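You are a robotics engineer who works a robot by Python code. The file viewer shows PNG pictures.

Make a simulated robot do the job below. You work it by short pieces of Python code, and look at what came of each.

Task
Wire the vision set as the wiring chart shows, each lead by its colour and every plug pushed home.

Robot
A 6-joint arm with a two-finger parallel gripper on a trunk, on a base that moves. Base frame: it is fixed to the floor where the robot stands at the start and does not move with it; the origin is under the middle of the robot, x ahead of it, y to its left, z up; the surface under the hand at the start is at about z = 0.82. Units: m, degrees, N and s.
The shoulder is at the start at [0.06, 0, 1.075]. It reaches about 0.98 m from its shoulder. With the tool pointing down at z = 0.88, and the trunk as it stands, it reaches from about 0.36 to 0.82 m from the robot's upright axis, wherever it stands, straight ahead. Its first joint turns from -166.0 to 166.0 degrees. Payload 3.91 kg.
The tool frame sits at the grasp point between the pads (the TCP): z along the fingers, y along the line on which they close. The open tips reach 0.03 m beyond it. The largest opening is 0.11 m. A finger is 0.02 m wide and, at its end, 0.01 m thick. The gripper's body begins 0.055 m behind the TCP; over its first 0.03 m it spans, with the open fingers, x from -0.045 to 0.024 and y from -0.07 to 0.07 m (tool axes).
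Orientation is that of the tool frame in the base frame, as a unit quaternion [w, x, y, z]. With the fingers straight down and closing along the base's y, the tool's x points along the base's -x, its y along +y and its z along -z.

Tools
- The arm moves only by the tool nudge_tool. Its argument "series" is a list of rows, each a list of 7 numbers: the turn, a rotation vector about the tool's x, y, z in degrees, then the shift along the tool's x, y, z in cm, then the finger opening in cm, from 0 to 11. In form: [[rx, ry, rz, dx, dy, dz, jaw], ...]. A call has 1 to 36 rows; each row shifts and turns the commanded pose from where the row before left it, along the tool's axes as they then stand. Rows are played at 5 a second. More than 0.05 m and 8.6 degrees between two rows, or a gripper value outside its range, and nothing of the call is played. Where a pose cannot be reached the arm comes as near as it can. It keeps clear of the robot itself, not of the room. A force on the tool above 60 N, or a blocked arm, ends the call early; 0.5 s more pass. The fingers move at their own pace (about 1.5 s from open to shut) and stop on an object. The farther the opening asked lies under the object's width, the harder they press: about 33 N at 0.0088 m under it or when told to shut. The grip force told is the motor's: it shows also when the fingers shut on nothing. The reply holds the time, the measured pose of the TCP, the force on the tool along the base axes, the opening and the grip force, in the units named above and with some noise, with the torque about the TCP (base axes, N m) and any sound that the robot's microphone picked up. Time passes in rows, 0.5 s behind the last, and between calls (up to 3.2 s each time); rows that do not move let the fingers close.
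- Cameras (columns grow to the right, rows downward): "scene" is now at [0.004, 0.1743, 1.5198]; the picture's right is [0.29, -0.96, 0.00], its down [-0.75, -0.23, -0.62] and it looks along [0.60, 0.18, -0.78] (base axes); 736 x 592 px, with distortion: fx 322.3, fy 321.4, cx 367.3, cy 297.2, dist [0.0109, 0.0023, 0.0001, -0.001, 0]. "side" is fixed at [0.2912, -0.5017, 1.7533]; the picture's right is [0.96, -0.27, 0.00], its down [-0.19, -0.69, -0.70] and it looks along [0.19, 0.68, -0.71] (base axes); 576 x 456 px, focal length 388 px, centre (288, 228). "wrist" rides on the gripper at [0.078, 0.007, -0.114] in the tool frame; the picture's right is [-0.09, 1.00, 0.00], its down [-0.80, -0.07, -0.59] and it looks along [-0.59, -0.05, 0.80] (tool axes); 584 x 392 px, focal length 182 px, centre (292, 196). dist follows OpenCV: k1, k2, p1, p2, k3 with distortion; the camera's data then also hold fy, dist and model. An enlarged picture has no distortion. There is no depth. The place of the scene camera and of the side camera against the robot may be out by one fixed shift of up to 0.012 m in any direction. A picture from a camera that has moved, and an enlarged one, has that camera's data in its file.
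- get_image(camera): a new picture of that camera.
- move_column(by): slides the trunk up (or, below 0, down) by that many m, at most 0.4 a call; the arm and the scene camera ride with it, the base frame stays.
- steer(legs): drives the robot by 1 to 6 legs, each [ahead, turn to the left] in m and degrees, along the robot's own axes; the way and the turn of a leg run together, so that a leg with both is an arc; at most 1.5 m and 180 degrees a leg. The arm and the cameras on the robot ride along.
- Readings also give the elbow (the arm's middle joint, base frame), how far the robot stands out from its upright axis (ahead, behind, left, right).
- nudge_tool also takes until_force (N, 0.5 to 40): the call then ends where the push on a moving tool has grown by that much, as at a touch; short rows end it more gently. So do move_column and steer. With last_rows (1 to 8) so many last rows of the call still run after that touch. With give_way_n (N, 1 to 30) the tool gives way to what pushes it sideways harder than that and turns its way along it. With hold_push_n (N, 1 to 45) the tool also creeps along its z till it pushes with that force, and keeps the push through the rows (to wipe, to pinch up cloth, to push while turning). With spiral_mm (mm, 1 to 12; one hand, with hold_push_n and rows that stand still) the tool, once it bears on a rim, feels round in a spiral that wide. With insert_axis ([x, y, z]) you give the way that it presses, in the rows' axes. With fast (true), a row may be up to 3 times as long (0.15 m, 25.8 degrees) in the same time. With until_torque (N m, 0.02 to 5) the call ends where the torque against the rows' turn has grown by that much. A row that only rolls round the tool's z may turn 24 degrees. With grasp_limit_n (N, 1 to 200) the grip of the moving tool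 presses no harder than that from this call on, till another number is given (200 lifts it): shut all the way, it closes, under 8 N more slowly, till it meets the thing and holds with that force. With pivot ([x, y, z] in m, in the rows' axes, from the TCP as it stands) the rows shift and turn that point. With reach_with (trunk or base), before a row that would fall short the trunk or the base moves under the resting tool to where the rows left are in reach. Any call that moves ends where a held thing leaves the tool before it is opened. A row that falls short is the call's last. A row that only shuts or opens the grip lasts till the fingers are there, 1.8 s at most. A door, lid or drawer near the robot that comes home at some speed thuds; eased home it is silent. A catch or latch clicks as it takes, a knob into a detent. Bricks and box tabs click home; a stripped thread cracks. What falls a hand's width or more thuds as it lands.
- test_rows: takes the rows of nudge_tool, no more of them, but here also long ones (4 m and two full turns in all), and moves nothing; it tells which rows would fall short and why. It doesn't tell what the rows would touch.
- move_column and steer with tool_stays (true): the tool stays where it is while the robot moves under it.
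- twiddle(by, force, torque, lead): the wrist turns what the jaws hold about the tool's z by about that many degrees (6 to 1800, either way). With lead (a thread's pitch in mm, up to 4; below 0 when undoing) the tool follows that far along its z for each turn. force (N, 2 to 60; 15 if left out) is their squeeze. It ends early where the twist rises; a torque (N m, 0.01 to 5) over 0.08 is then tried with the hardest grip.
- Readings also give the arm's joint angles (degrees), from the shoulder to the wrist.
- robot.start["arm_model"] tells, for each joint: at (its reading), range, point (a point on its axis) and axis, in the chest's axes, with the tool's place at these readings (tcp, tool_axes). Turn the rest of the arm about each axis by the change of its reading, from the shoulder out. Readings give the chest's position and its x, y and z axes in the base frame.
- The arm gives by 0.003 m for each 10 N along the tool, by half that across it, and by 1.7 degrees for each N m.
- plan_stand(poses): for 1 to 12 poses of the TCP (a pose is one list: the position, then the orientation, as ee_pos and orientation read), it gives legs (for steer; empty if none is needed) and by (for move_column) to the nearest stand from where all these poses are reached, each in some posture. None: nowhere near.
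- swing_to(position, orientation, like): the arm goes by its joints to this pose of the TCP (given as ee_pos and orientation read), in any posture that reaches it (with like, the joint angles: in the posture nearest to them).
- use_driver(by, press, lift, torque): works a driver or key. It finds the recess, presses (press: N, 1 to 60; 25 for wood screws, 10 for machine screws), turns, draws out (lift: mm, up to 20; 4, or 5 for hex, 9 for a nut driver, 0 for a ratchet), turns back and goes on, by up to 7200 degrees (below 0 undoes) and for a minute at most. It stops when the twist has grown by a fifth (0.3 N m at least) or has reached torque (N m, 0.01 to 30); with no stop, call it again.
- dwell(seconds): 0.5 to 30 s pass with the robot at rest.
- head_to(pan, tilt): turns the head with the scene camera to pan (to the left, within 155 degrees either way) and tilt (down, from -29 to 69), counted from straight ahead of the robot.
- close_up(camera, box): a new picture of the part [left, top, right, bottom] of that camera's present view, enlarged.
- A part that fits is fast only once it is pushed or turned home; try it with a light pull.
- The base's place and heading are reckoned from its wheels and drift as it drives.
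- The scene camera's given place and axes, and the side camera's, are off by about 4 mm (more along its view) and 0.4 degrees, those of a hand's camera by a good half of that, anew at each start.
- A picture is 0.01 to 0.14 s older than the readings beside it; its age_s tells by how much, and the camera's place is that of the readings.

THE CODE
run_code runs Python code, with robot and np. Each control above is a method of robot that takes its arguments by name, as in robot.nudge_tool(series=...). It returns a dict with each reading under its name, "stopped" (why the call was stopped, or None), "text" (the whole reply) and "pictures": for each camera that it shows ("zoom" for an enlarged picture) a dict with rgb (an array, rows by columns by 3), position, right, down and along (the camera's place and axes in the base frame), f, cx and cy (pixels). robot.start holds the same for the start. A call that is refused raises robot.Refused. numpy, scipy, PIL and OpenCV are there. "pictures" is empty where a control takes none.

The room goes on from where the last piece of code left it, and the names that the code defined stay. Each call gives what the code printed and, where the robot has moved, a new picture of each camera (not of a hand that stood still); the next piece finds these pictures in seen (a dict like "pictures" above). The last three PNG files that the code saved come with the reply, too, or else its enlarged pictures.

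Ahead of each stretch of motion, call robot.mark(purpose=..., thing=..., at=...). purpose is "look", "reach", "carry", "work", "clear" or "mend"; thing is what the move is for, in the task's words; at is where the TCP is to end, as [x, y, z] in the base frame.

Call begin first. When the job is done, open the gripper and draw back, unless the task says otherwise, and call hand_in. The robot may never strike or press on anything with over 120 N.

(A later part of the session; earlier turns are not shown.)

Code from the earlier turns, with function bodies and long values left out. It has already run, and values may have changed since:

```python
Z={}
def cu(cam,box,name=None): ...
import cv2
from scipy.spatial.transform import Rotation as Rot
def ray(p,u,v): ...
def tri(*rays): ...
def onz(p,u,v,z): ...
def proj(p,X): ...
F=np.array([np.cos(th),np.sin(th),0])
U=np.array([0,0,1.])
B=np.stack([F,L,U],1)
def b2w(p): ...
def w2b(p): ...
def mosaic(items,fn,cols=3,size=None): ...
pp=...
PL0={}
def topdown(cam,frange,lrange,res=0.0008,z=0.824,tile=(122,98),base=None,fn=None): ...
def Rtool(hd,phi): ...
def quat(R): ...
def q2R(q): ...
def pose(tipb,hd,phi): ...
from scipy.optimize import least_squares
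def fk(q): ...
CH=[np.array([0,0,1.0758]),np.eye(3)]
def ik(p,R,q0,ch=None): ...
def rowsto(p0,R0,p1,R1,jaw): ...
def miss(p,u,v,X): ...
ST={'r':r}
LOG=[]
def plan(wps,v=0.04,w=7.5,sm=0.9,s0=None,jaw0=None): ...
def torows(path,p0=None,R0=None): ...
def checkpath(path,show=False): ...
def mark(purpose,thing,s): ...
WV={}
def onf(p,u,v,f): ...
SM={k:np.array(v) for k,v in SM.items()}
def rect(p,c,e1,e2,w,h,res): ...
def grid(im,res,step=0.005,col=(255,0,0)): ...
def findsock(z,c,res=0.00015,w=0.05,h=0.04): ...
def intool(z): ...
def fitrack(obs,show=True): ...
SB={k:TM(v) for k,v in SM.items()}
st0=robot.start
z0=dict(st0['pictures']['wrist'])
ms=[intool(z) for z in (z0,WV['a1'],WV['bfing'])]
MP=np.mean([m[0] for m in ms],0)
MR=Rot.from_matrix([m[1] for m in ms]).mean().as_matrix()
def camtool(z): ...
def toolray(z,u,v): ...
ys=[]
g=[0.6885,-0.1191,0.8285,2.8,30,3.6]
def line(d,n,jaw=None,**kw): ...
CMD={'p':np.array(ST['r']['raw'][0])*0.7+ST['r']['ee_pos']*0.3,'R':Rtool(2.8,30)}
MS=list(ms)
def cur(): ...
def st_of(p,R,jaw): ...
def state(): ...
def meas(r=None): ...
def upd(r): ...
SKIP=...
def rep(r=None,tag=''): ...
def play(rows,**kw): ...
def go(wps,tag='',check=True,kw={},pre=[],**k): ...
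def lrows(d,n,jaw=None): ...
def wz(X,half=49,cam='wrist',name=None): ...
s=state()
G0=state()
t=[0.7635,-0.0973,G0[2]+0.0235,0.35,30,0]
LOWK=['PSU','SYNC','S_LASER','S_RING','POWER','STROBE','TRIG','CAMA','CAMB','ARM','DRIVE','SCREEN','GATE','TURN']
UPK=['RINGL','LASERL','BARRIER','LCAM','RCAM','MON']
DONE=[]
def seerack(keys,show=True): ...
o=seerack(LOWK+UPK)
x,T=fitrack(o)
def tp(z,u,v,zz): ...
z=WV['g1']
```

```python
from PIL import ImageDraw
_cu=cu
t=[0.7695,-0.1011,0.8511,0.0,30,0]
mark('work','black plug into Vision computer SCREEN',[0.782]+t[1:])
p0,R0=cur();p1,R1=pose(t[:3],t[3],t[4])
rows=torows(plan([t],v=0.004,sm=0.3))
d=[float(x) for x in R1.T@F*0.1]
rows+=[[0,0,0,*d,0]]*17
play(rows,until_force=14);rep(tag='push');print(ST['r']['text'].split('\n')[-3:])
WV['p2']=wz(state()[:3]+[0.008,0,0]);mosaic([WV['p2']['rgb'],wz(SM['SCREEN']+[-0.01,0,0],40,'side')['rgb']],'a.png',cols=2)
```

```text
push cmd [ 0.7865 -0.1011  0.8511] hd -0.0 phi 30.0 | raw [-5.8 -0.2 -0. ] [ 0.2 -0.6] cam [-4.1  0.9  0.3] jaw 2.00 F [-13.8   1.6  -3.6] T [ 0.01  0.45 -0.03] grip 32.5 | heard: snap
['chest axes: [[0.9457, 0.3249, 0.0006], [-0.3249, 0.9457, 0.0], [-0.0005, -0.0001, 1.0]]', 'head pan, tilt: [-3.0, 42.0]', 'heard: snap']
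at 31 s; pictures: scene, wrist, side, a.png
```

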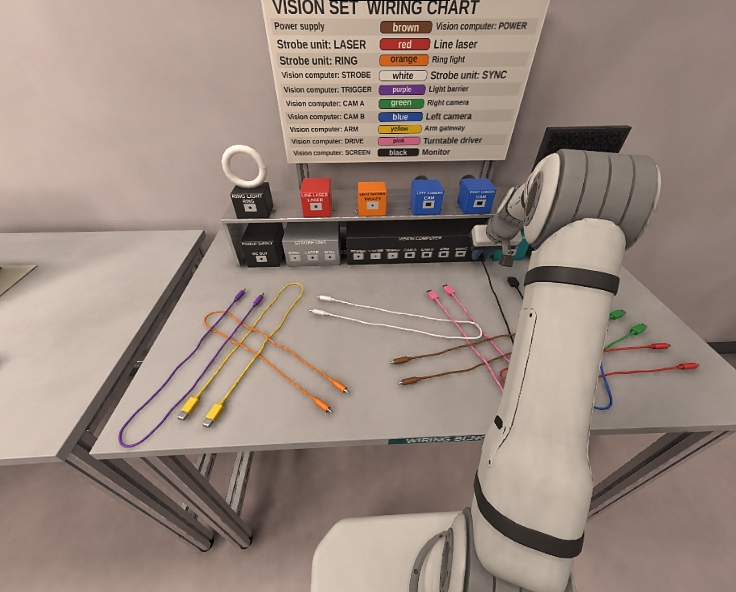

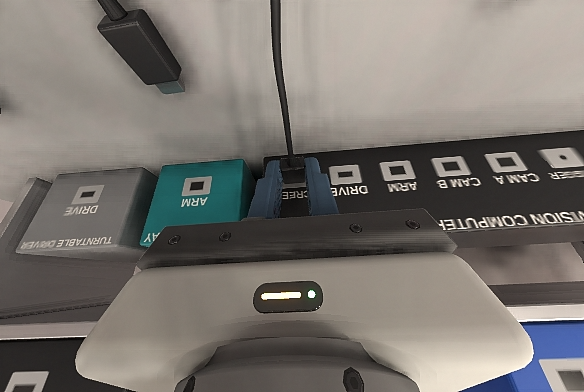

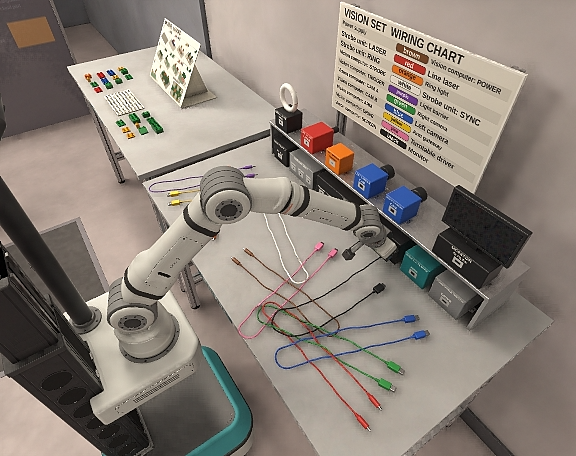

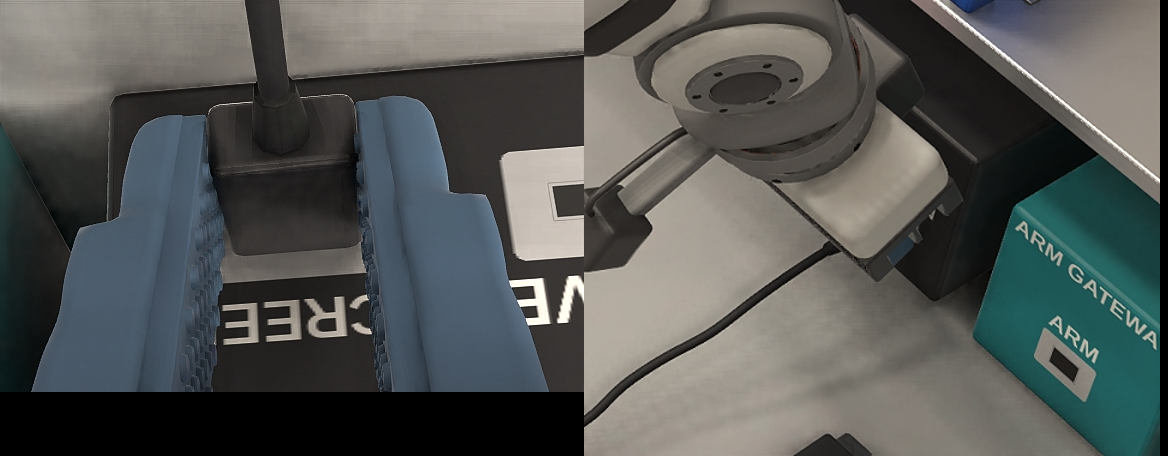

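```python
mark('work','light pull on the black plug',[0.7807,-0.1011,0.8511,0,30])
play(lrows((-0.0058,0,0),3)+lrows((0,0,0),2));rep(tag='pull')
WV['p3']=wz(state()[:3]+[0.012,0,0]);mosaic([WV['p3']['rgb']],'a.png',cols=2)
```

```text
pull cmd [ 0.7807 -0.1011  0.8511] hd -0.0 phi 30.0 | raw [ 0.  -0.2 -0.3] [0.1 0.1] cam [ 1.9  1.9 -0.8] jaw 2.00 F [-2.1  0.1 -4.4] T [ 0.    0.16 -0.04] grip 33.4 | mean force: [-0.7, -0.38, -3.25]
at 32 s; pictures: scene, wrist, side, a.png
```

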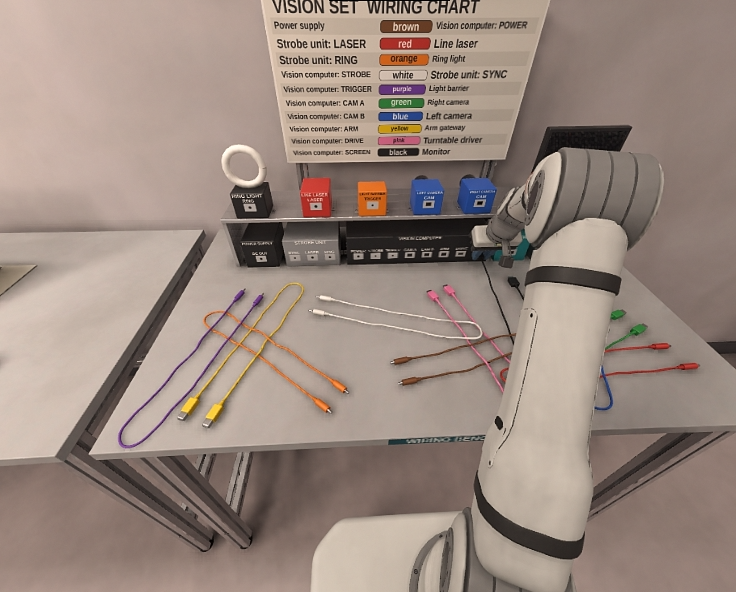

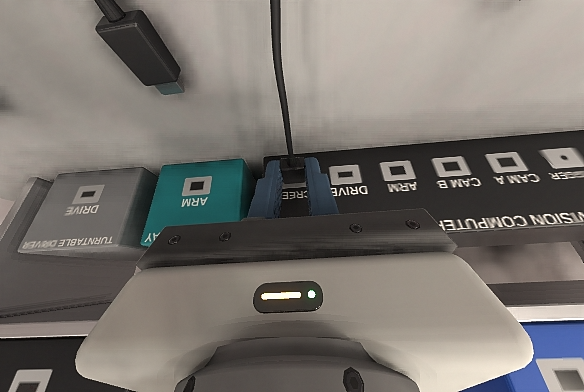

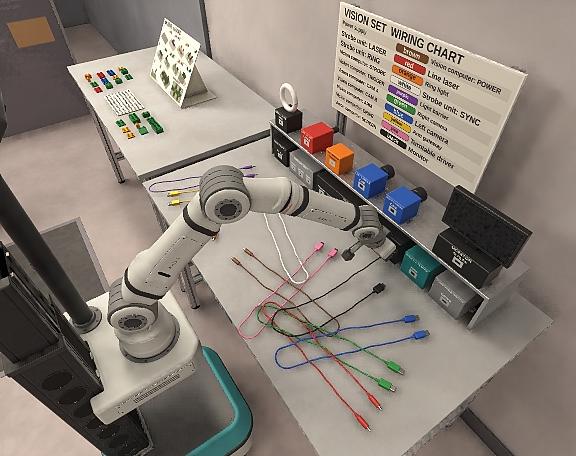

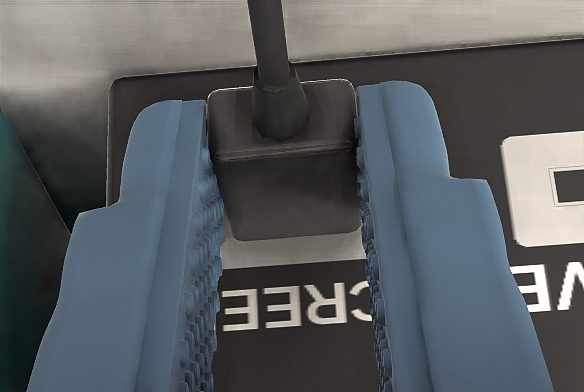

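```python
def mforce(r=None):
    r=r or ST['r']
    for l in r['text'].split('\n'):
        if l.startswith('mean force'): return w2b(eval(l.split(':')[1]))
    return w2b(r['wrist_force'])
play(lrows((-0.0016,0,-0.0006),1)+lrows((0,0,0),3));rep(tag='pull');print(mforce())
SH=np.array([-0.010,-0.0035,-0.005])
def pregrasp(front,hd,jaw,h=0.035,phi=30):
    a=np.array([np.cos(np.radians(hd)),np.sin(np.radians(hd))]);c=np.array(front[:2])-a*0.012
    return [c[0],c[1],0.826+h,hd,phi,jaw]
def release(thing,jaw):
    s=state();mark('clear',thing,s+[-0.02,0,0.03,0,0,0]);play(lrows((0,0,0),1,jaw))
    return [s[0]-0.02,s[1],s[2]+0.03,s[3],s[4],jaw,0.02]
if mforce()[0]>1.2:
    DONE.append('SCREEN')
    Tp,Bt=PL0['pinkB'];a=(Tp-Bt)/np.linalg.norm(Tp-Bt);g=pregrasp(Bt+a*0.038+SH,19,3.2)
    w=release('black plug',3.2);mark('reach','pink plug',g)
    go([w,(0.72,-0.03,0.885,10,30,3.2,0.03),g+[0.02]],'pre')
    WV['w']=wz(Bt+a*0.024+SH,49);mosaic([WV['w']['rgb']],'a.png')
```

```text
pull cmd [ 0.7791 -0.1011  0.8505] hd -0.0 phi 30.0 | raw [ 2.1  0.3 -1.3] [0.5 0.4] cam [ 3.6  1.5 -0.4] jaw 2.00 F [ 2.3  2.1 -4.7] T [0.06 0.05 0.08] grip 32.7 | mean force: [2.33, 3.16, -4.43]
[ 3.2142  2.2546 -4.43  ]
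rows 11 ikerr 0.0 maxstep 5 min|q6| 29 max [ 21.  36.   0. 111.  37.  32.  64.]
pre cmd [0.6685 0.0085 0.861 ] hd 19.0 phi 30.0 | raw [ 0.1 -1.3  0.3] [0.2 0.3] cam [ 0.5  0.  -0.9] jaw 3.16 F [ 0.   0.6 -0.2] T [-0.03  0.01 -0.01] grip 0.1 |
at 37 s; pictures: scene, wrist, side, a.png
```

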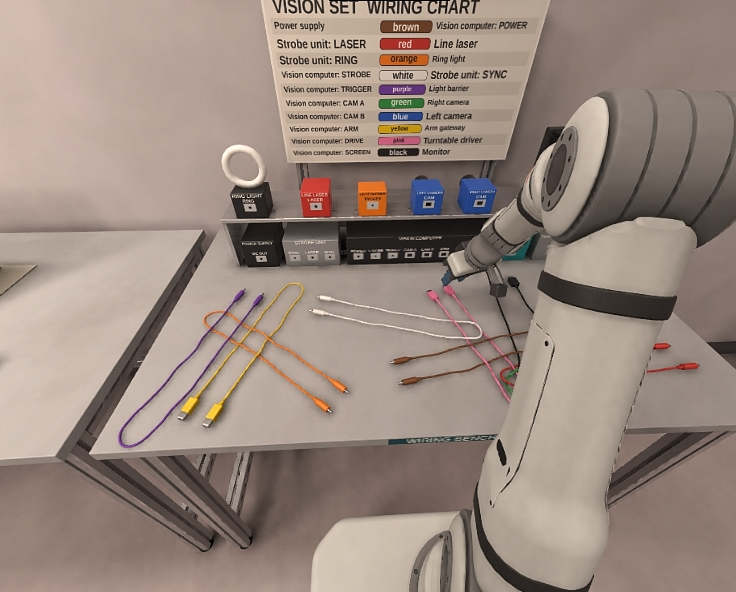

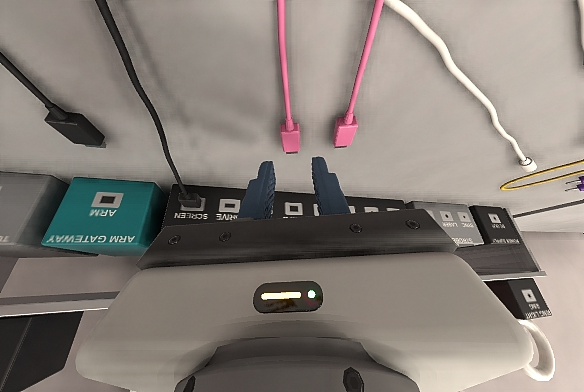

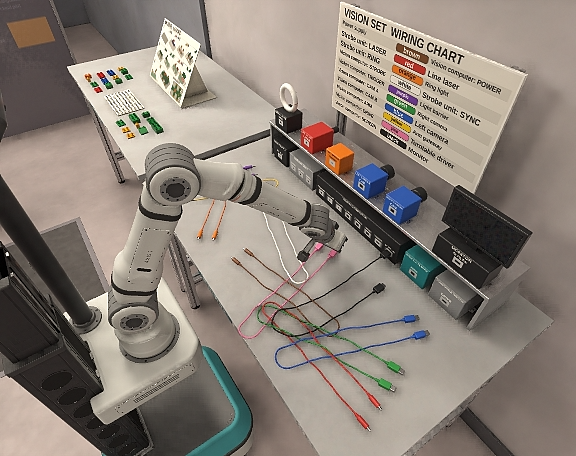

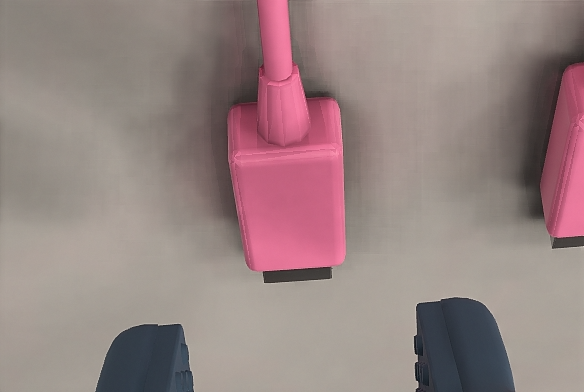

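```python
from scipy.optimize import minimize
from scipy.spatial import ConvexHull
def cmask(rgb,col):
    im=cv2.GaussianBlur(rgb,(0,0),0.6);h,s,v=[c.astype('f4') for c in cv2.split(cv2.cvtColor(im,cv2.COLOR_RGB2HSV))];h*=2;s/=255
    r,g,b=[im[...,i].astype('f4')+1 for i in range(3)]
    sg=lambda x,w:np.clip(0.5+x/w,0,1)
    hue=lambda c,w:sg(w-np.abs((h-c+180)%360-180),6)
    if col=='pink': return hue(338,16)*sg(s-0.32,0.15)
    if col=='blue': return hue(222,18)*sg(b/g-1.5,0.25)
    if col=='green': return hue(125,40)*sg(s-0.35,0.2)
    if col=='yellow': return hue(47,10)*sg(s-0.45,0.2)
    if col=='orange': return hue(23,12)*sg(s-0.5,0.2)
    if col=='brown': return hue(21,10)*sg(s-0.40,0.15)
    if col=='red': return hue(2,12)*sg(s-0.45,0.2)
    if col=='purple': return hue(283,25)*sg(s-0.32,0.2)
    if col=='black': return sg(80-v,30)*sg(0.35-s,0.1)
    if col=='white': return sg(v-np.median(v)*1.1,16)
TY={'black':'hdmi','pink':'usb','blue':'rj','green':'rj','yellow':'rj','brown':'dc','red':'dc','orange':'dc','white':'jack','purple':'jack'}
DIM={'hdmi':[0.026,0.021,0.012,0.009],'usb':[0.026,0.017,0.012,0.008],'rj':[0.026,0.016,0.013,0.0125],'dc':[0.026,0.012,0.012,0.010],'jack':[0.026,0.012,0.012,0.014]}
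an=np.linspace(0,2*np.pi,20,endpoint=False)
def ring(x,r): return np.c_[np.full(20,x),r*np.cos(an),r*np.sin(an)]
def parts(ty,dim=None):
    Lb,W,H,tl=dim if dim is not None else DIM[ty];e=0.0007
    if ty in('dc','jack'): body=np.r_[ring(-e,W/2),ring(-Lb+e,W/2),ring(0,W/2-e),ring(-Lb,W/2-e)]
    else: body=np.array([[(-Lb/2+sx*(Lb/2-e*(k!=0))),sy*(W/2-e*(k!=1)),sz*(H/2-e*(k!=2))] for sx in(-1,1) for sy in(-1,1) for sz in(-1,1) for k in range(3)])
    return [body,np.r_[ring(-Lb,0.0038),ring(-Lb-0.011,0.0026)]]
def plugR(hd,pitch=0,roll=0): return Rot.from_euler('ZYX',[hd,-pitch,roll],degrees=True).as_matrix()
def pjn(z,Xb):
    d=Xb@B.T-z['position'];zz=d@z['along'];return np.c_[z['cx']+z['f']*(d@z['right'])/zz,z['cy']+z['f']*(d@z['down'])/zz]
def polys(z,ty,x,dim=None):
    R=plugR(*x[3:6]);out=[]
    for P in parts(ty,dim):
        uv=pjn(z,P@R.T+x[:3]);out.append(uv[ConvexHull(uv).vertices])
    return out
from scipy.ndimage import map_coordinates
def sdf(m):
    b=cv2.resize(m,None,fx=2,fy=2,interpolation=cv2.INTER_LINEAR)>0.5
    d=cv2.distanceTransform((~b).astype('u1'),cv2.DIST_L2,5)-cv2.distanceTransform(b.astype('u1'),cv2.DIST_L2,5)
    return (d-0.5*np.sign(d))/2
def inside(P,q):
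    e=np.roll(P,-1,0)-P;n=np.c_[e[:,1],-e[:,0]];n/=np.linalg.norm(n,axis=1)[:,None]+1e-12
    return ((q[:,None,:]-P[None])*n[None]).sum(2).max(1)
def outline(z,ty,x,dim,n=70):
    ps=polys(z,ty,x,dim);out=[];wt=[]
    for i,P in enumerate(ps):
        c=P.mean(0);m=n if i==0 else n//3;a=np.linspace(0,2*np.pi,m,endpoint=False);D=np.c_[np.cos(a),np.sin(a)]
        e=np.roll(P,-1,0)-P;nn=np.c_[e[:,1],-e[:,0]];num=((P-c)*nn).sum(1);den=D@nn.T
        t=np.where(den>1e-9,num/np.maximum(den,1e-9),1e9).min(1);q=c+D*t[:,None]
        out.append(q);wt.append(np.clip(inside(ps[1-i],q)/3,0,1)*(1 if i==0 else 0.4))
    return np.vstack(out),np.concatenate(wt)
def fitplug(zs,col,x0,free=(0,1,3),fitdim=False,coarse=True,prior=None):
    ty=TY[col];x=np.array(x0,float);M=[cmask(z['rgb'],col) for z in zs];dim=np.array(DIM[ty],float)
    if coarse:
        z,m=zs[0],M[0];best=None
        for dh in (0,-8,8,-16,16):
            y=x.copy();y[3]+=dh;ps=polys(z,ty,y);lo=np.vstack(ps).min(0)-14;hi=np.vstack(ps).max(0)+14
            K=np.zeros((int(hi[1]-lo[1]),int(hi[0]-lo[0])),'u1')
            for P in ps: cv2.fillConvexPoly(K,np.round(P-lo).astype('i4'),1)
            K=K.astype('f4')-0.7*(cv2.dilate(K,np.ones((21,21),'u1'))-K)
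            pad=150;c=cv2.matchTemplate(np.pad(m,pad).astype('f4'),K.astype('f4'),cv2.TM_CCORR);vv,uu=np.mgrid[:c.shape[0],:c.shape[1]]
            c=c/K.clip(0).sum()-0.0006*np.hypot(uu-pad-lo[0],vv-pad-lo[1]);v,u=np.unravel_index(c.argmax(),c.shape)
            if best is None or c.max()>best[0]: best=(c.max(),y,np.array([u,v])-pad-lo)
        x=best[1];cc=x[:3]+plugR(*x[3:6])@[-0.015,0,0];uv=pjn(z,cc[None])[0]+best[2];x[:3]+=w2b(onz(z,*uv,cc[2]))-cc
    S=[sdf(m) for m in M];free=list(free);sc=np.array([1e-3,1e-3,1e-3,1,1,1])[free]
    def un(p):
        y=x.copy();y[free]+=p[:len(free)]*sc;d=dim.copy()
        if fitdim: d[:3]+=p[len(free):]*1e-3
        return y,d
    def res(p):
        y,d=un(p);o=[]
        for z,s in zip(zs,S):
            q,w=outline(z,ty,y,d);o.append(w*map_coordinates(s,[q[:,1]*2-.5,q[:,0]*2-.5],order=1,mode='nearest'))
        return np.concatenate(o+[p*0.02 if prior is None else p*np.array(prior)])
    p=np.zeros(len(free)+3*fitdim)
    for fs in (6,1.2): 
        s=least_squares(lambda a:res(a-100),p+100,loss='cauchy',f_scale=fs,diff_step=3e-4);p=s.x-100
    y,d=un(p);return y,d,np.median(np.abs(s.fun[np.abs(s.fun)>1e-6]))
def overlay(z,col,x,dim=None):
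    im=z['rgb'].copy()
    for P in polys(z,TY[col],np.array(x),dim): cv2.polylines(im,[np.round((P-.5)*16).astype('i4')],True,(0,255,255),1,cv2.LINE_AA,4)
    return im
for k in ['blackB','pinkA','pinkB','blueA','greenA','greenB','yellowA','redA','orangeB','brownA','purpleA','purpleB']:
    col=k[:-1];Tp,Bt=PL0[k];a=(Tp-Bt)/np.linalg.norm(Tp-Bt);x0=np.r_[Bt+a*0.037,np.degrees(np.arctan2(a[1],a[0])),0,0]
    zs=[dict(Z['s_'+col]),dict(Z['d_'+col])]
    for z,uv in zip(zs,pp[k][2:]):
        o,d=ray(z,*uv);w=b2w(Bt)-o;z['position']=z['position']+w-(w@d)*d
    y,d,e=fitplug(zs,col,x0,free=(0,1,2,3),fitdim=True,coarse=False);print(k,np.round(d[:3]*1e3,1),'tip %.1f'%(1e3*(Tp-y[:3])@a),'%.1f'%y[3],'e %.2f'%e)
y,d,e=fitplug([WV['w']],'pink',[0.68,0.012,0.826,19,0,0],fitdim=True);print(y,d,e)
mosaic([overlay(WV['w'],'pink',y,d)],'a.png')
```

```text
blackB [28.2 20.1 12.4] tip 8.2 0.3 e 0.43
pinkA [27.8 15.4 14. ] tip 8.0 19.6 e 0.44
pinkB [27.8 16.3 12. ] tip 7.6 18.2 e 0.31
blueA [27.3 15.1 12.4] tip 13.3 -23.7 e 0.31
greenA [27.3 15.3 12.2] tip 12.9 -70.3 e 0.49
greenB [27.7 14.4 14.4] tip 12.7 -65.3 e 0.47
yellowA [27.1 15.3 12.9] tip 12.4 162.7 e 0.26
redA [28.8 11.9 12. ] tip 10.7 -89.6 e 0.42
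orangeB [28.5 12.  12. ] tip 9.9 -130.6 e 0.20
brownA [27.4 11.6 12. ] tip 9.7 102.2 e 0.71
purpleA [28.3 11.7 12. ] tip 13.8 -18.6 e 0.12
purpleB [28.2 11.6 12. ] tip 13.3 -17.9 e 0.19
[ 0.6816  0.0121  0.826  17.9522  0.      0.    ] [0.029  0.0172 0.011  0.008 ] 0.21536915004253387
at 37 s; pictures: a.png
```

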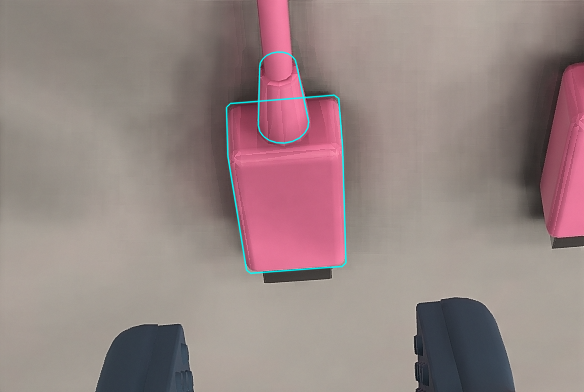

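```python
DIM={'hdmi':[0.028,0.0205,0.012,0.0085],'usb':[0.028,0.0167,0.012,0.008],'rj':[0.028,0.015,0.0125,0.0127],'dc':[0.028,0.012,0.012,0.010],'jack':[0.028,0.012,0.012,0.014]}
def parts(ty,dim=None):
    Lb,W,H,tl=dim if dim is not None else DIM[ty];e=0.0007
    if ty in('dc','jack'): body=np.r_[ring(-e,W/2),ring(-Lb+e,W/2),ring(0,W/2-e),ring(-Lb,W/2-e)]
    else: body=np.array([[(-Lb/2+sx*(Lb/2-e*(k!=0))),sy*(W/2-e*(k!=1)),sz*(H/2-e*(k!=2))] for sx in(-1,1) for sy in(-1,1) for sz in(-1,1) for k in range(3)])
    return [body,np.r_[ring(-Lb,0.0038),ring(-Lb-0.009,0.0026)]]
SB={k:T(v) for k,v in SM.items()}
TABLE=0.820
def uv2(hd): return np.array([np.cos(np.radians(hd)),np.sin(np.radians(hd)),0])
def lookplug(col,front,hd,half=49,**k):
    z=wz(np.r_[front[:2],0.826]-uv2(hd)*0.016,half)
    y,d,e=fitplug([z],col,[front[0],front[1],TABLE+DIM[TY[col]][2]/2,hd,0,0],**k)
    print('plug',col,y[:3],'hd %.1f e %.2f'%(y[3],e));ST['ov']=overlay(z,col,y);ST['pl']=y;ST['z']=z;return y
HELD={}
def grab(col,y,hd=None,zt=0.8258,back=0.013):
    hd=y[3] if hd is None else hd;s=state();hd+=360*np.round((ST['hd']-hd)/360)
    c=y[:3]-uv2(y[3])*back;g=[c[0],c[1],zt,hd,s[4],s[5]]
    mark('reach',col+' plug',g)
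    go([[c[0],c[1],zt+0.018,hd,s[4],s[5]],g],'down',v=0.014,sm=0.7,check=False)
    play(lrows((0,0,0),1,0)+lrows((0,0,0),1,0));rep(tag='grip')
    s=state();z=wz(s[:3]);dz=(0.7*(meas()[2]-s[2])+0.3*(st_of(*ST['cam'],0)[2]-s[2]))*0.7
    x0=np.r_[s[:2]+uv2(hd)[:2]*back,TABLE+DIM[TY[col]][2]/2-dz,hd,0,0]
    yy,d,e=fitplug([z],col,x0,free=(0,1),coarse=False);y3,_,e3=fitplug([z],col,yy,free=(0,1,2),coarse=False)
    Rp=plugR(hd);HELD.update(col=col,off=Rp.T@(yy[:3]-s[:3]),z=z,ov=overlay(z,col,yy),phi=s[4])
    print('held',np.round(HELD['off']*1e3,1),'e %.2f'%e,'free z',np.round(Rp.T@(y3[:3]-s[:3])*1e3,1),'e %.2f'%e3)
def pre(key,gap=0.012):
    o=HELD['off'];S=SB[key];return [S[0]-gap-DIM[TY[HELD['col']]][3]-o[0],S[1],S[2]-o[2],ST.get('yaw',0),HELD['phi'],0]
def aim(key,keys=None):
    """measures the socket and the held plug in the hand camera"""
    s=state();keys=[k for k in (keys or LOWK+UPK) if k not in DONE and abs(SB[k][1]-s[1])<0.26]
    obs=seerack(keys,False);print('seen',[o[0] for o in obs])
    x0=np.r_[SB[key]-SM[key],0,0];c=SM[key]
    def T(x,P): return (np.array(P)-c)@Rot.from_rotvec(np.radians([x[4],0,x[3]])).as_matrix().T+c+x[:3]
    def res(x):
        o=[]
        for k,z,uv in obs:
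            X=b2w(T(x,SM[k]));sg=0.0001 if k==key else 0.0003 if (k in UPK)==(key in UPK) else 0.001
            o+=list((proj(z,X)-uv)/z['f']*((X-z['position'])@z['along'])/sg)
        return np.r_[o,x[3]/0.5,x[4]/0.5,(x[0]-x0[0])/0.0015,(x[1:3]-x0[1:3])/0.005]
    f=least_squares(res,x0,loss='soft_l1',x_scale=[1e-3]*3+[1,1]);S=T(f.x,SM[key])
    print('socket',key,S,'shift',np.round((S-SB[key])*1e3,1),'yaw %.2f roll %.2f'%tuple(f.x[3:]),'res %.1f'%np.abs(f.fun).max())
    z=wz(s[:3]+[0.004,0,0]);col=HELD['col'];x=np.r_[s[:3]+plugR(s[3])@HELD['off'],s[3],0,0]
    y,d,e=fitplug([z],col,x,free=(0,1,4),coarse=False,prior=[0.05,0.05,0.5]);print('plug slip',np.round((y-x)[:3]*1e3,1),'pitch %.1f e %.2f'%(y[4],e))
    im=overlay(z,col,x);u,v=proj(z,b2w(S));cv2.drawMarker(im,(int(u),int(v)),(255,0,0),cv2.MARKER_CROSS,12,1)
    ST.update(S=S,syaw=f.x[3],key=key,aimz=z,aimov=im,lat=(y-x)[1]+HELD['off'][1]);return S
y=lookplug('pink',[0.68,0.012],18);ov=ST['ov']
grab('pink',y)
t=pre('DRIVE');s=state();mark('carry','pink plug to Vision computer DRIVE',t)
go([(s[0]+0.005,s[1],s[2]+0.022,s[3]-3,30,0),(t[0]-0.025,t[1]+0.003,t[2]+0.003,2,30,0),t],'carry',v=0.02)
aim('DRIVE');mosaic([HELD['ov'],ST['aimov']],'a.png',cols=2)
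```

```text
plug pink [0.6811 0.0119 0.826 ] hd 17.4 e 0.88
down cmd [0.6687 0.008  0.8258] hd 17.4 phi 30.0 | raw [-1.3 -1.9 -0.7] [-0.1  0.4] cam [-0.6 -1.   0.4] jaw 3.17 F [-0.   0.9  0.3] T [ 0.01  0.03 -0.02] grip 0.2 | 
grip cmd [0.6687 0.008  0.8258] hd 17.4 phi 30.0 | raw [-1.3 -1.9 -0.7] [-0.1  0.4] cam [-0.6 -1.   0.4] jaw 1.59 F [-0.1  0.   0.7] T [-0.    0.02 -0.04] grip 33.6 | mean force: [-0.37, 0.55, 0.54]
held [14.6  0.1  0.4] e 0.80 free z [14.6  0.1  0.4] e 0.76
rows 9 ikerr 0.0 maxstep 6 min|q6| 24 max [ 17.  32.   0. 113.  41.  27.  67.]
carry cmd [ 0.7617 -0.0525  0.8514] hd 0.0 phi 30.0 | raw [-0.7 -2.4 -0.8] [0.2 0.5] cam [-0.6 -0.4 -0.5] jaw 1.59 F [-0.1  0.3 -0.5] T [0.   0.04 0.03] grip 33.1 | 
seen ['STROBE', 'TRIG', 'CAMA', 'CAMB', 'ARM', 'GATE']
socket DRIVE [ 0.7958 -0.0506  0.8508] shift [-0.5  1.8 -1. ] yaw -0.11 roll 0.13 res 0.4
plug slip [-0.4  0.   0. ] pitch -1.2 e 1.00
at 42 s; pictures: scene, wrist, side, a.png
```

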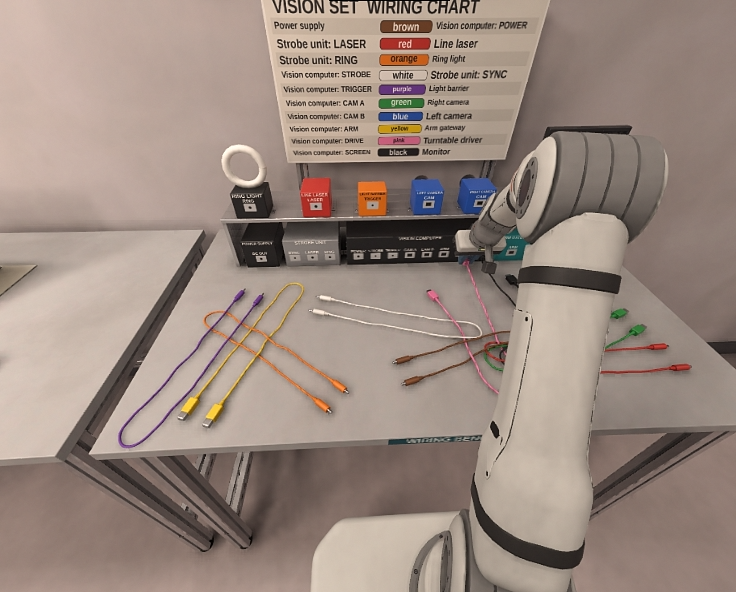

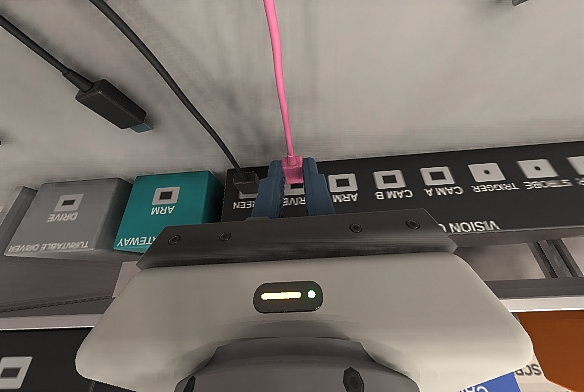

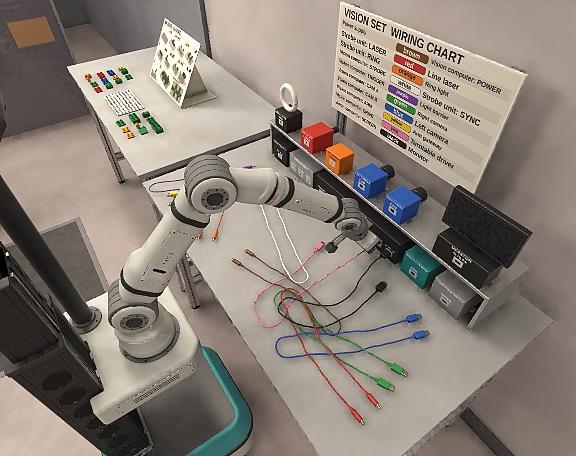

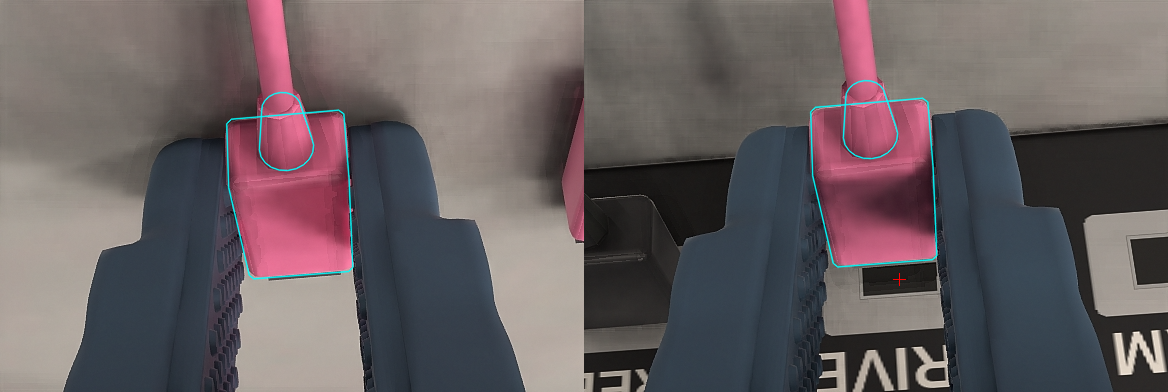

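```python
def insert(name,over=0.0050,lim=20,dz=-0.0003,dl=0,pitch=0):
    S=ST['S'];o=HELD['off'];col=HELD['col'];tl=DIM[TY[col]][3];hd=ST['syaw'];a=uv2(hd);n=uv2(hd+90);phi=HELD['phi']+pitch
    home=S-a*o[0]-n*(ST['lat']-dl)-U*(o[2]-dz);ST['home']=home
    t=[*(home-a*(tl+0.003)),hd,phi,0];mark('work',f'{col} plug into {name}',[*home,hd,phi])
    R1=Rtool(hd,phi);rows=torows(plan([t],v=0.005,sm=0.3));L_=tl+0.003+over;n1=int(np.ceil((L_-0.006)/0.002))
    d=R1.T@b2w(a)*100
    rows+=[[0,0,0,*[float(x) for x in d*(L_-0.006)/n1],0]]*n1+[[0,0,0,*[float(x) for x in d*0.0012],0]]*5
    r=play(rows,until_force=lim);rep(tag='push');m=meas()*0.7+st_of(*ST['cam'],0)*0.3
    ST['snap']='snap' in r['text'];print('depth vs home %.1f mm'%((m[:3]-home)@a*1e3),'snap',ST['snap']);return ST['snap']
def pull(N=3.0):
    s=state();f=-w2b(ST['r']['wrist_force'])[0];d=(f+N)*0.00043;a=uv2(s[3])
    mark('work',f'light pull on the {HELD["col"]} plug',[*(s[:3]-a*d),s[3],s[4]])
    play(lrows(-a*d,3)+lrows((0,0,0),3));rep(tag='pull');f=mforce();print('pull force',np.round(f,1))
    z=wz(state()[:3]+[0.006,0,0]);ST['seat']=z['rgb']
    if f[0]>1.3: DONE.append(ST['key'])
    return f[0]>1.3
if insert('Vision computer DRIVE'): pull()
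td=topdown('side',(0.28,0.84),(-0.52,0.3),res=0.0009,z=0.83,tile=(144,114))
mosaic([td],'td.png');mosaic([ST['seat']],'a.png')
```

```text
push cmd [ 0.7862 -0.0508  0.85  ] hd -0.1 phi 30.0 | raw [-5.8 -0.4 -0. ] [-0.2 -0.1] cam [-3.7 -0.7 -0.1] jaw 1.59 F [-9.8 -1.3  0.3] T [-0.05  0.24 -0.04] grip 32.8 | heard: snap
depth vs home -0.2 mm snap True
pull cmd [ 0.7807 -0.0508  0.85  ] hd -0.1 phi 30.0 | raw [ 0.  -0.3 -0.2] [-0.2  0.7] cam [2.9 0.6 0. ] jaw 1.59 F [ 4.5 -3.2  0. ] T [-0.04 -0.06 -0.07] grip 32.7 | mean force: [4.68, -1.37, -0.9]
pull force [ 4.  -2.8 -0.9]
at 46 s; pictures: scene, wrist, side, td.png, a.png
```

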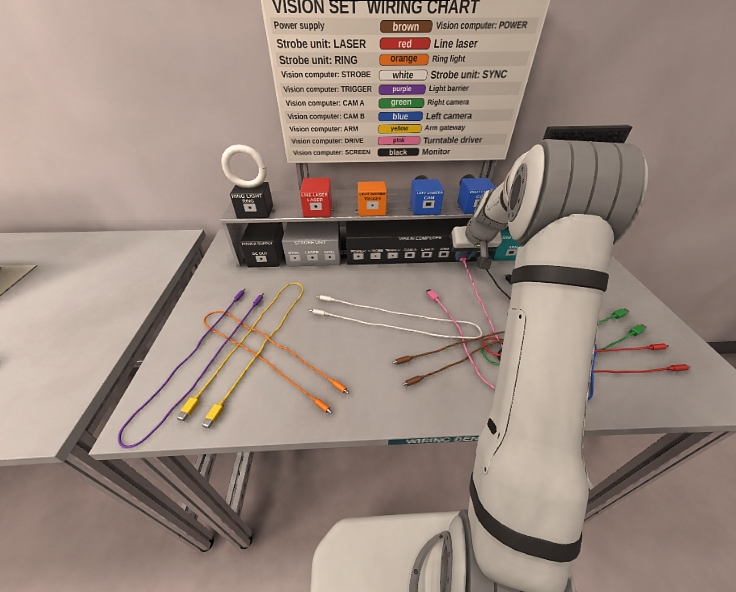

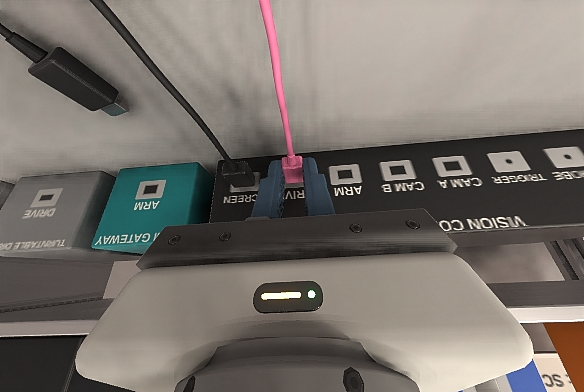

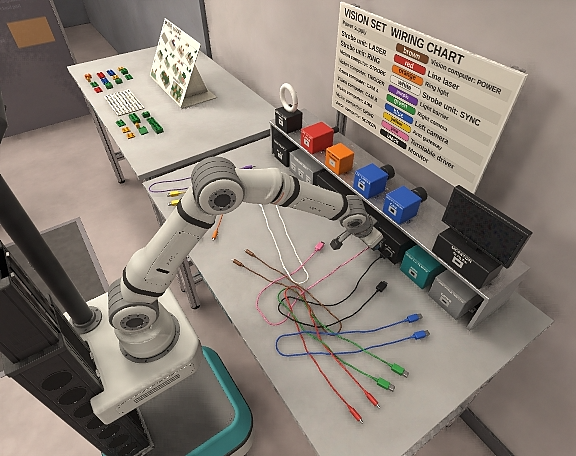

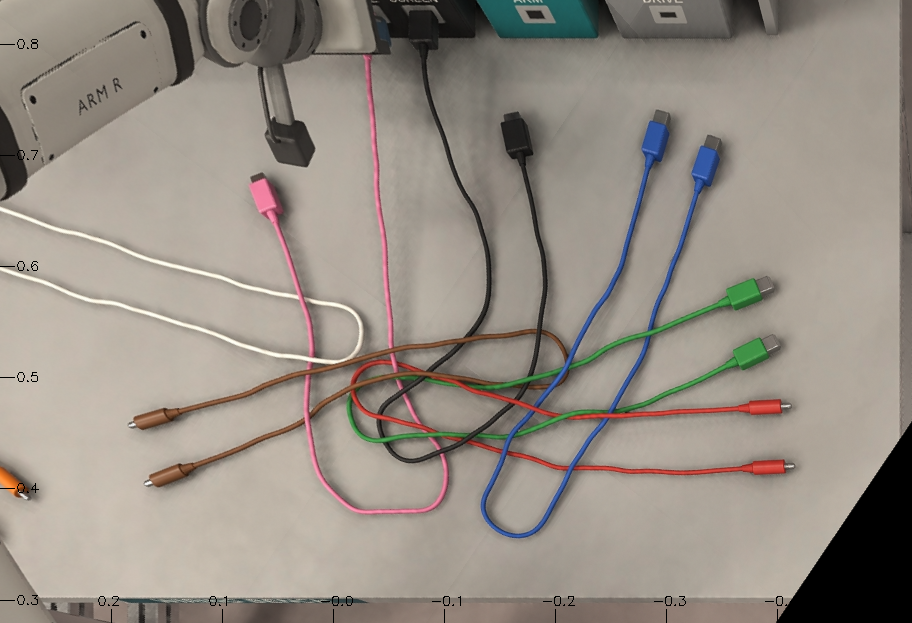

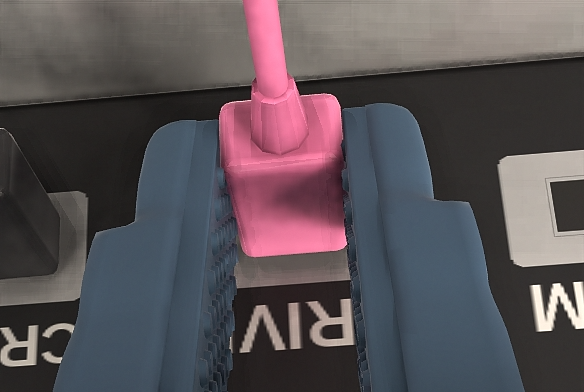

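```python
def locate(col,front,hd,cam='side',half=30):
    """front: rough place in the side camera's map; gives the place in the arm's terms"""
    z=wz(np.r_[front[:2],0.832]-uv2(hd)*0.016,half,cam);h=DIM[TY[col]][2]/2
    y,d,e=fitplug([z],col,[front[0],front[1],TZ[cam]+h,hd,0,0]);ST['ov']=overlay(z,col,y)
    y=y.copy();y[:3]+=CO[cam];print('located',col,y[:3],'hd %.1f e %.2f'%(y[3],e));return y
TZ={'side':0.8275,'scene':0.8255};CO={'side':np.array([-0.010,-0.002,-0.0075]),'scene':np.array([-0.006,-0.002,-0.0055])}
y=locate('pink',[0.68,0.065],19);y=locate('pink',[0.68,0.065],19,'scene')
y=locate('blue',[0.728,-0.293],-15);ov=ST['ov']
g=pregrasp(y,y[3],3.0)
w=release('pink plug',3.0);mark('reach','blue plug',g)
go([w,(0.735,-0.12,0.89,-4,30,3.0,0.03),(g[0],g[1]+0.02,0.875,g[3],30,3.0),g+[0.02]],'pre')
y=lookplug('blue',y,y[3]);mosaic([ov,ST['ov']],'a.png',cols=2)
```

```text
located pink [0.6623 0.0608 0.826 ] hd 22.3 e 0.45
located pink [0.6636 0.0572 0.826 ] hd 21.4 e 0.84
located blue [ 0.7139 -0.2969  0.8262] hd -16.3 e 0.30
rows 12 ikerr 0.0 maxstep 3 min|q6| 28 max [37. 37.  0. 92. 18. 33. 33.]
pre cmd [ 0.7024 -0.2936  0.861 ] hd -16.3 phi 30.0 | raw [-2.7 -1.8  0.2] [-0.   0.4] cam [ 0.6 -0.5  1.1] jaw 2.97 F [-0.4  0.  -0.3] T [ 0.01  0.01 -0.02] grip 0.1 | 
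plug blue [ 0.7162 -0.2959  0.8262] hd -16.3 e 0.93
at 50 s; pictures: scene, wrist, side, a.png
```

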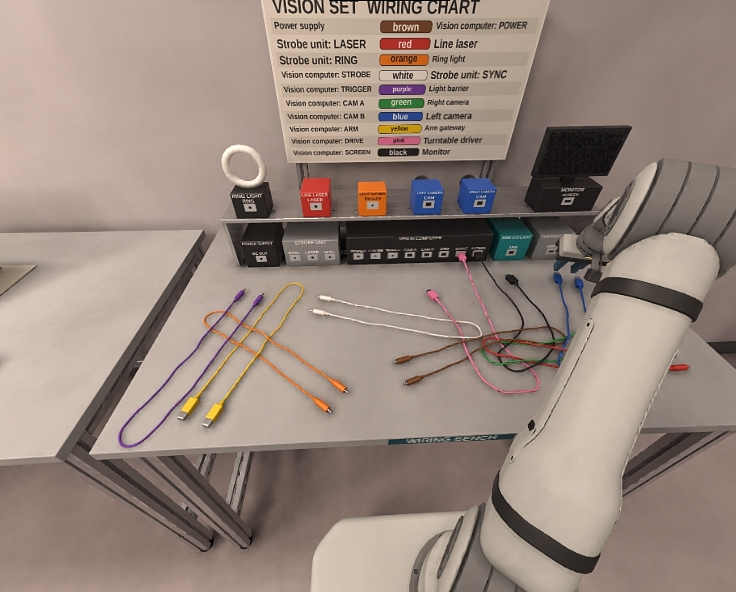

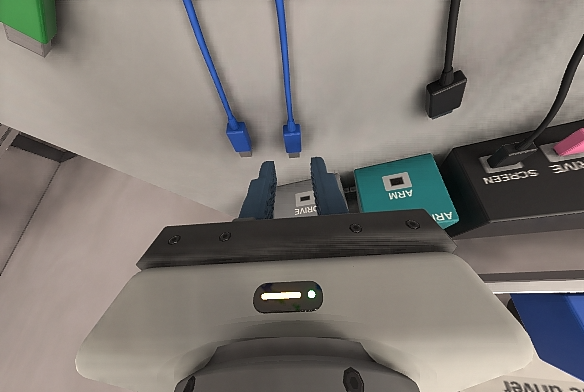

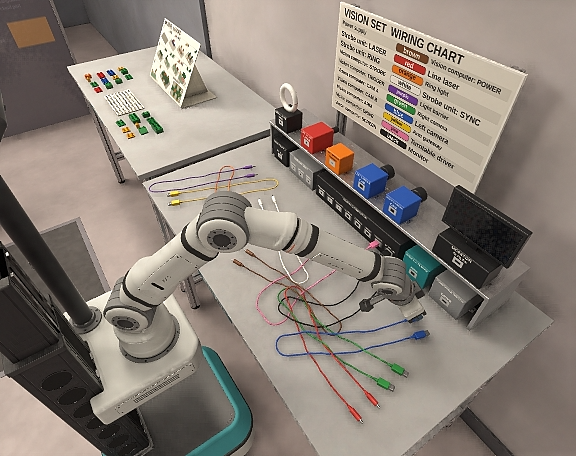

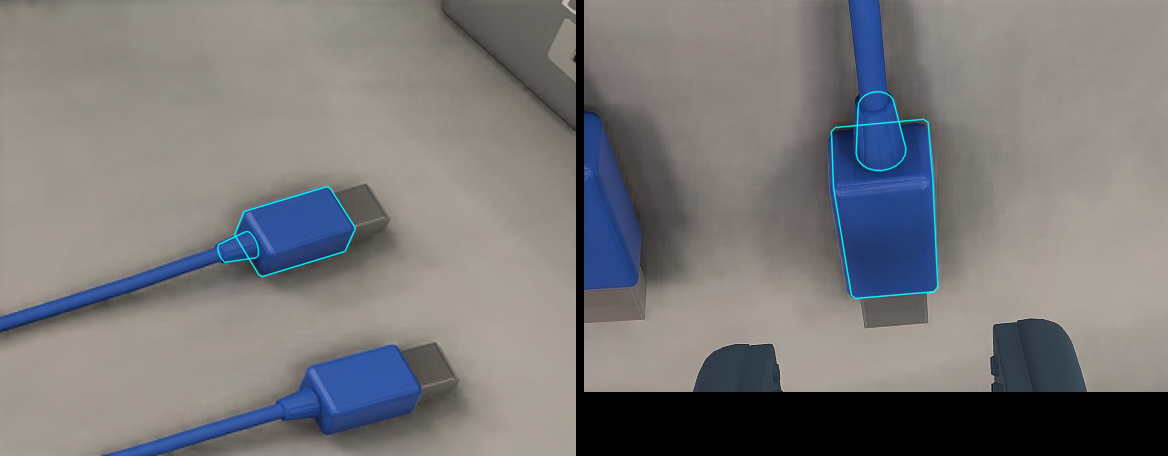

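```python
y2,d,e=fitplug([ST['z']],'blue',y,fitdim=True,coarse=False);print(y2,d,e)
DIM['rj'][1]=0.016
y=lookplug('blue',y,y[3])
grab('blue',y)
t=pre('CAMB');s=state();mark('carry','blue plug to Vision computer CAM B',t)
go([(s[0]-0.003,s[1]+0.01,0.885,s[3],30,0,0.025),(0.70,-0.16,0.915,0,30,0),(0.715,0.0,0.895,8,30,0),(t[0]-0.022,t[1],t[2]+0.005,2,30,0,0.025),t+[0.015]],'carry',v=0.03)
aim('CAMB');mosaic([HELD['ov'],ST['aimov']],'a.png',cols=2)
```

```text
[  0.7175  -0.2966   0.8262 -16.3624   0.       0.    ] [0.0299 0.0157 0.0101 0.0127] 0.3269159197807312
plug blue [ 0.7161 -0.2962  0.8262] hd -16.4 e 1.04
down cmd [ 0.7036 -0.2925  0.8258] hd -16.4 phi 30.0 | raw [-1.1 -0.6  0.3] [0.1 0.4] cam [1.  0.2 0.1] jaw 2.97 F [-0.   0.2  0.1] T [ 0.01 -0.    0.03] grip 0.0 | 
grip cmd [ 0.7036 -0.2925  0.8258] hd -16.4 phi 30.0 | raw [-0.9 -0.6  0.6] [0.1 0.3] cam [1.4 0.1 0.4] jaw 1.50 F [-0.8 -0.2 -1.3] T [0.02 0.03 0.01] grip 32.8 | mean force: [0.26, -0.32, 0.07]
held [14.9  0.   0.1] e 0.93 free z [15.2  0.  -0.1] e 0.92
rows 19 ikerr 0.0 maxstep 7 min|q6| 23 max [ 37.  39.   0. 102.  23.  36.  43.]
carry cmd [0.7567 0.0442 0.8521] hd 0.0 phi 30.0 | raw [ 0.2 -2.5  0.7] [0.4 0.3] cam [-0.1  0.4 -0.4] jaw 1.50 F [ 0.4 -0.  -0.1] T [-0.01 -0.01  0.  ] grip 32.9 | 
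seen ['POWER', 'STROBE', 'TRIG', 'CAMA', 'CAMB', 'GATE']
socket CAMB [0.7958 0.0456 0.8518] shift [-0.5  1.5 -0.4] yaw -0.17 roll -0.03 res 7.9
plug slip [0.1 0.1 0. ] pitch -0.2 e 0.71
at 57 s; pictures: scene, wrist, side, a.png
```

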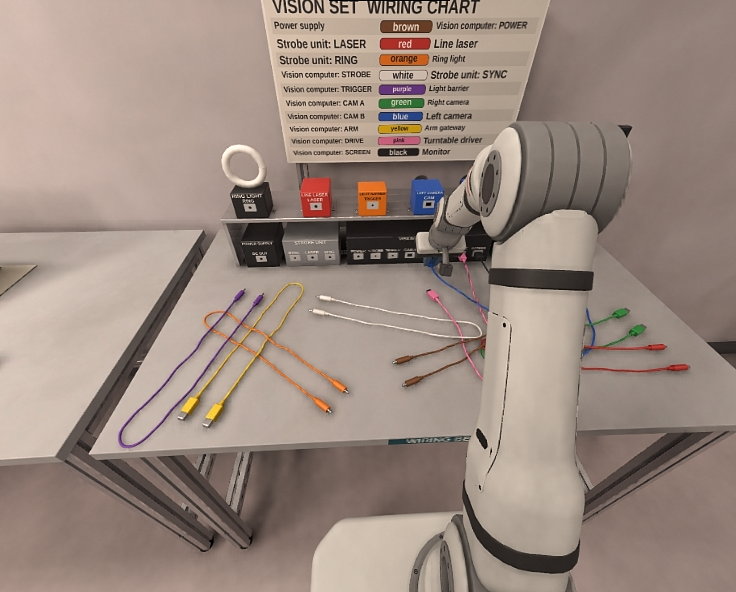

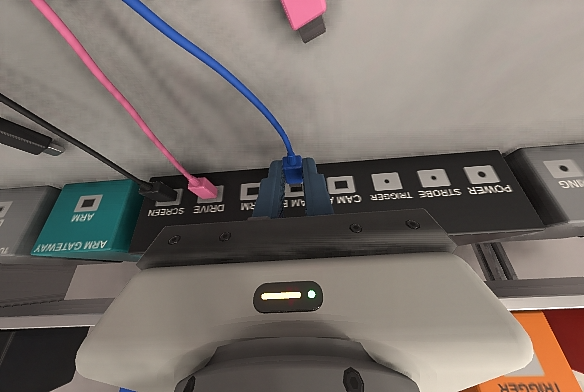

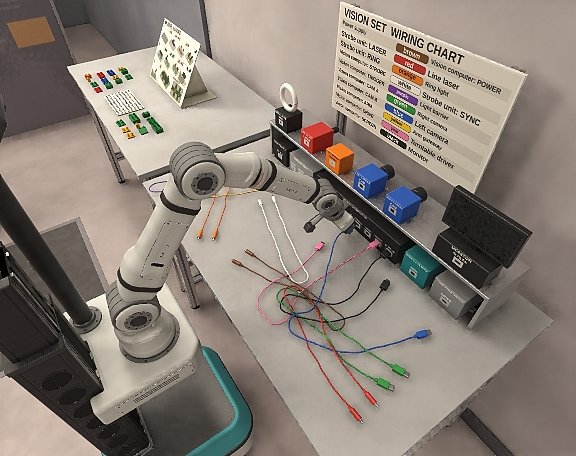

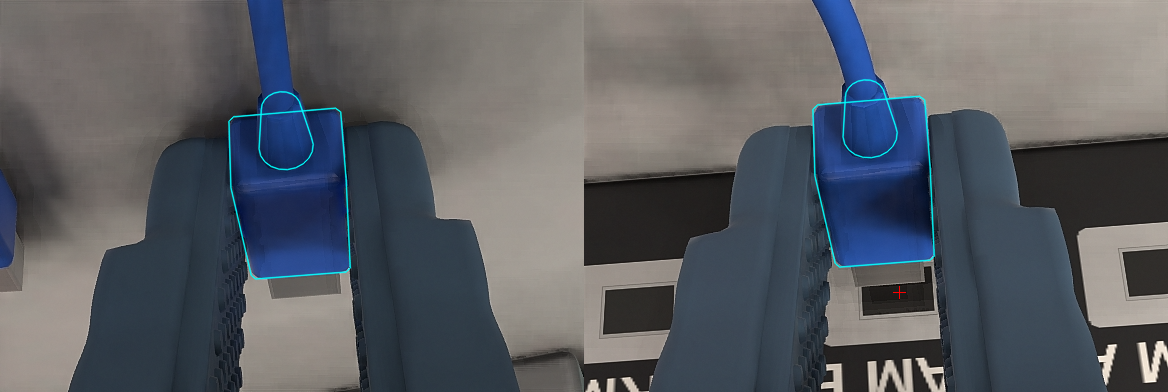

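```python
HS={'rj':(13.4,9.3),'usb':(13.6,5.8),'hdmi':(15.6,5.8),'jack':(4.7,4.6),'dc':(6.9,6.8)}
SK={'PSU':'dc','SYNC':'jack','S_LASER':'dc','S_RING':'dc','POWER':'dc','STROBE':'jack','TRIG':'jack','CAMA':'rj','CAMB':'rj','ARM':'rj','DRIVE':'usb','SCREEN':'hdmi','GATE':'rj','TURN':'usb','RINGL':'dc','LASERL':'dc','BARRIER':'jack','LCAM':'rj','RCAM':'rj','MON':'hdmi'}
def seerack(keys,show=True):
    obs=[];p=wz(state()[:3],292)
    for k in keys:
        u,v=proj(p,b2w(SB[k]))
        if not(15<u<569 and 10<v<382) or (b2w(SB[k])-p['position'])@p['along']<0: continue
        z=wz(SB[k]);o=findsock(z,SB[k],w=0.04,h=0.03)
        if o is None or np.abs(np.array(o[2])*1e3-HS[SK[k]]).max()>0.6: continue
        obs.append((k,{a:b for a,b in z.items() if a!='rgb'},o[0]))
        if show: print(' ',k,np.round((o[1]-SB[k])[1:]*1e3,1),np.round(np.array(o[2])*1e3,1))
    return obs
aim('CAMB',keys=[k for k in LOWK if k!='CAMB'])
if insert('Vision computer CAM B',over=0.0056): pull(2.2)
td=topdown('side',(0.28,0.84),(-0.52,0.3),res=0.0009,z=0.83,tile=(144,114))
mosaic([td],'td.png');mosaic([ST['seat']],'a.png')
```

```text
seen ['POWER', 'STROBE', 'TRIG', 'CAMA', 'GATE']
socket CAMB [0.7955 0.0453 0.8515] shift [-0.8  1.1 -0.7] yaw -0.11 roll 0.09 res 0.5
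plug slip [0.1 0.1 0. ] pitch -0.1 e 0.63
push cmd [0.7862 0.0452 0.8511] hd -0.1 phi 30.0 | raw [-5.  -0.3 -2.2] [-0.2 -0.3] cam [-3.7  0.7  0.1] jaw 1.50 F [-9.4 -1.9 -0.7] T [-0.01  0.28 -0.07] grip 33.2 | 
depth vs home 1.0 mm snap False
at 60 s; pictures: scene, wrist, side, td.png, a.png
```

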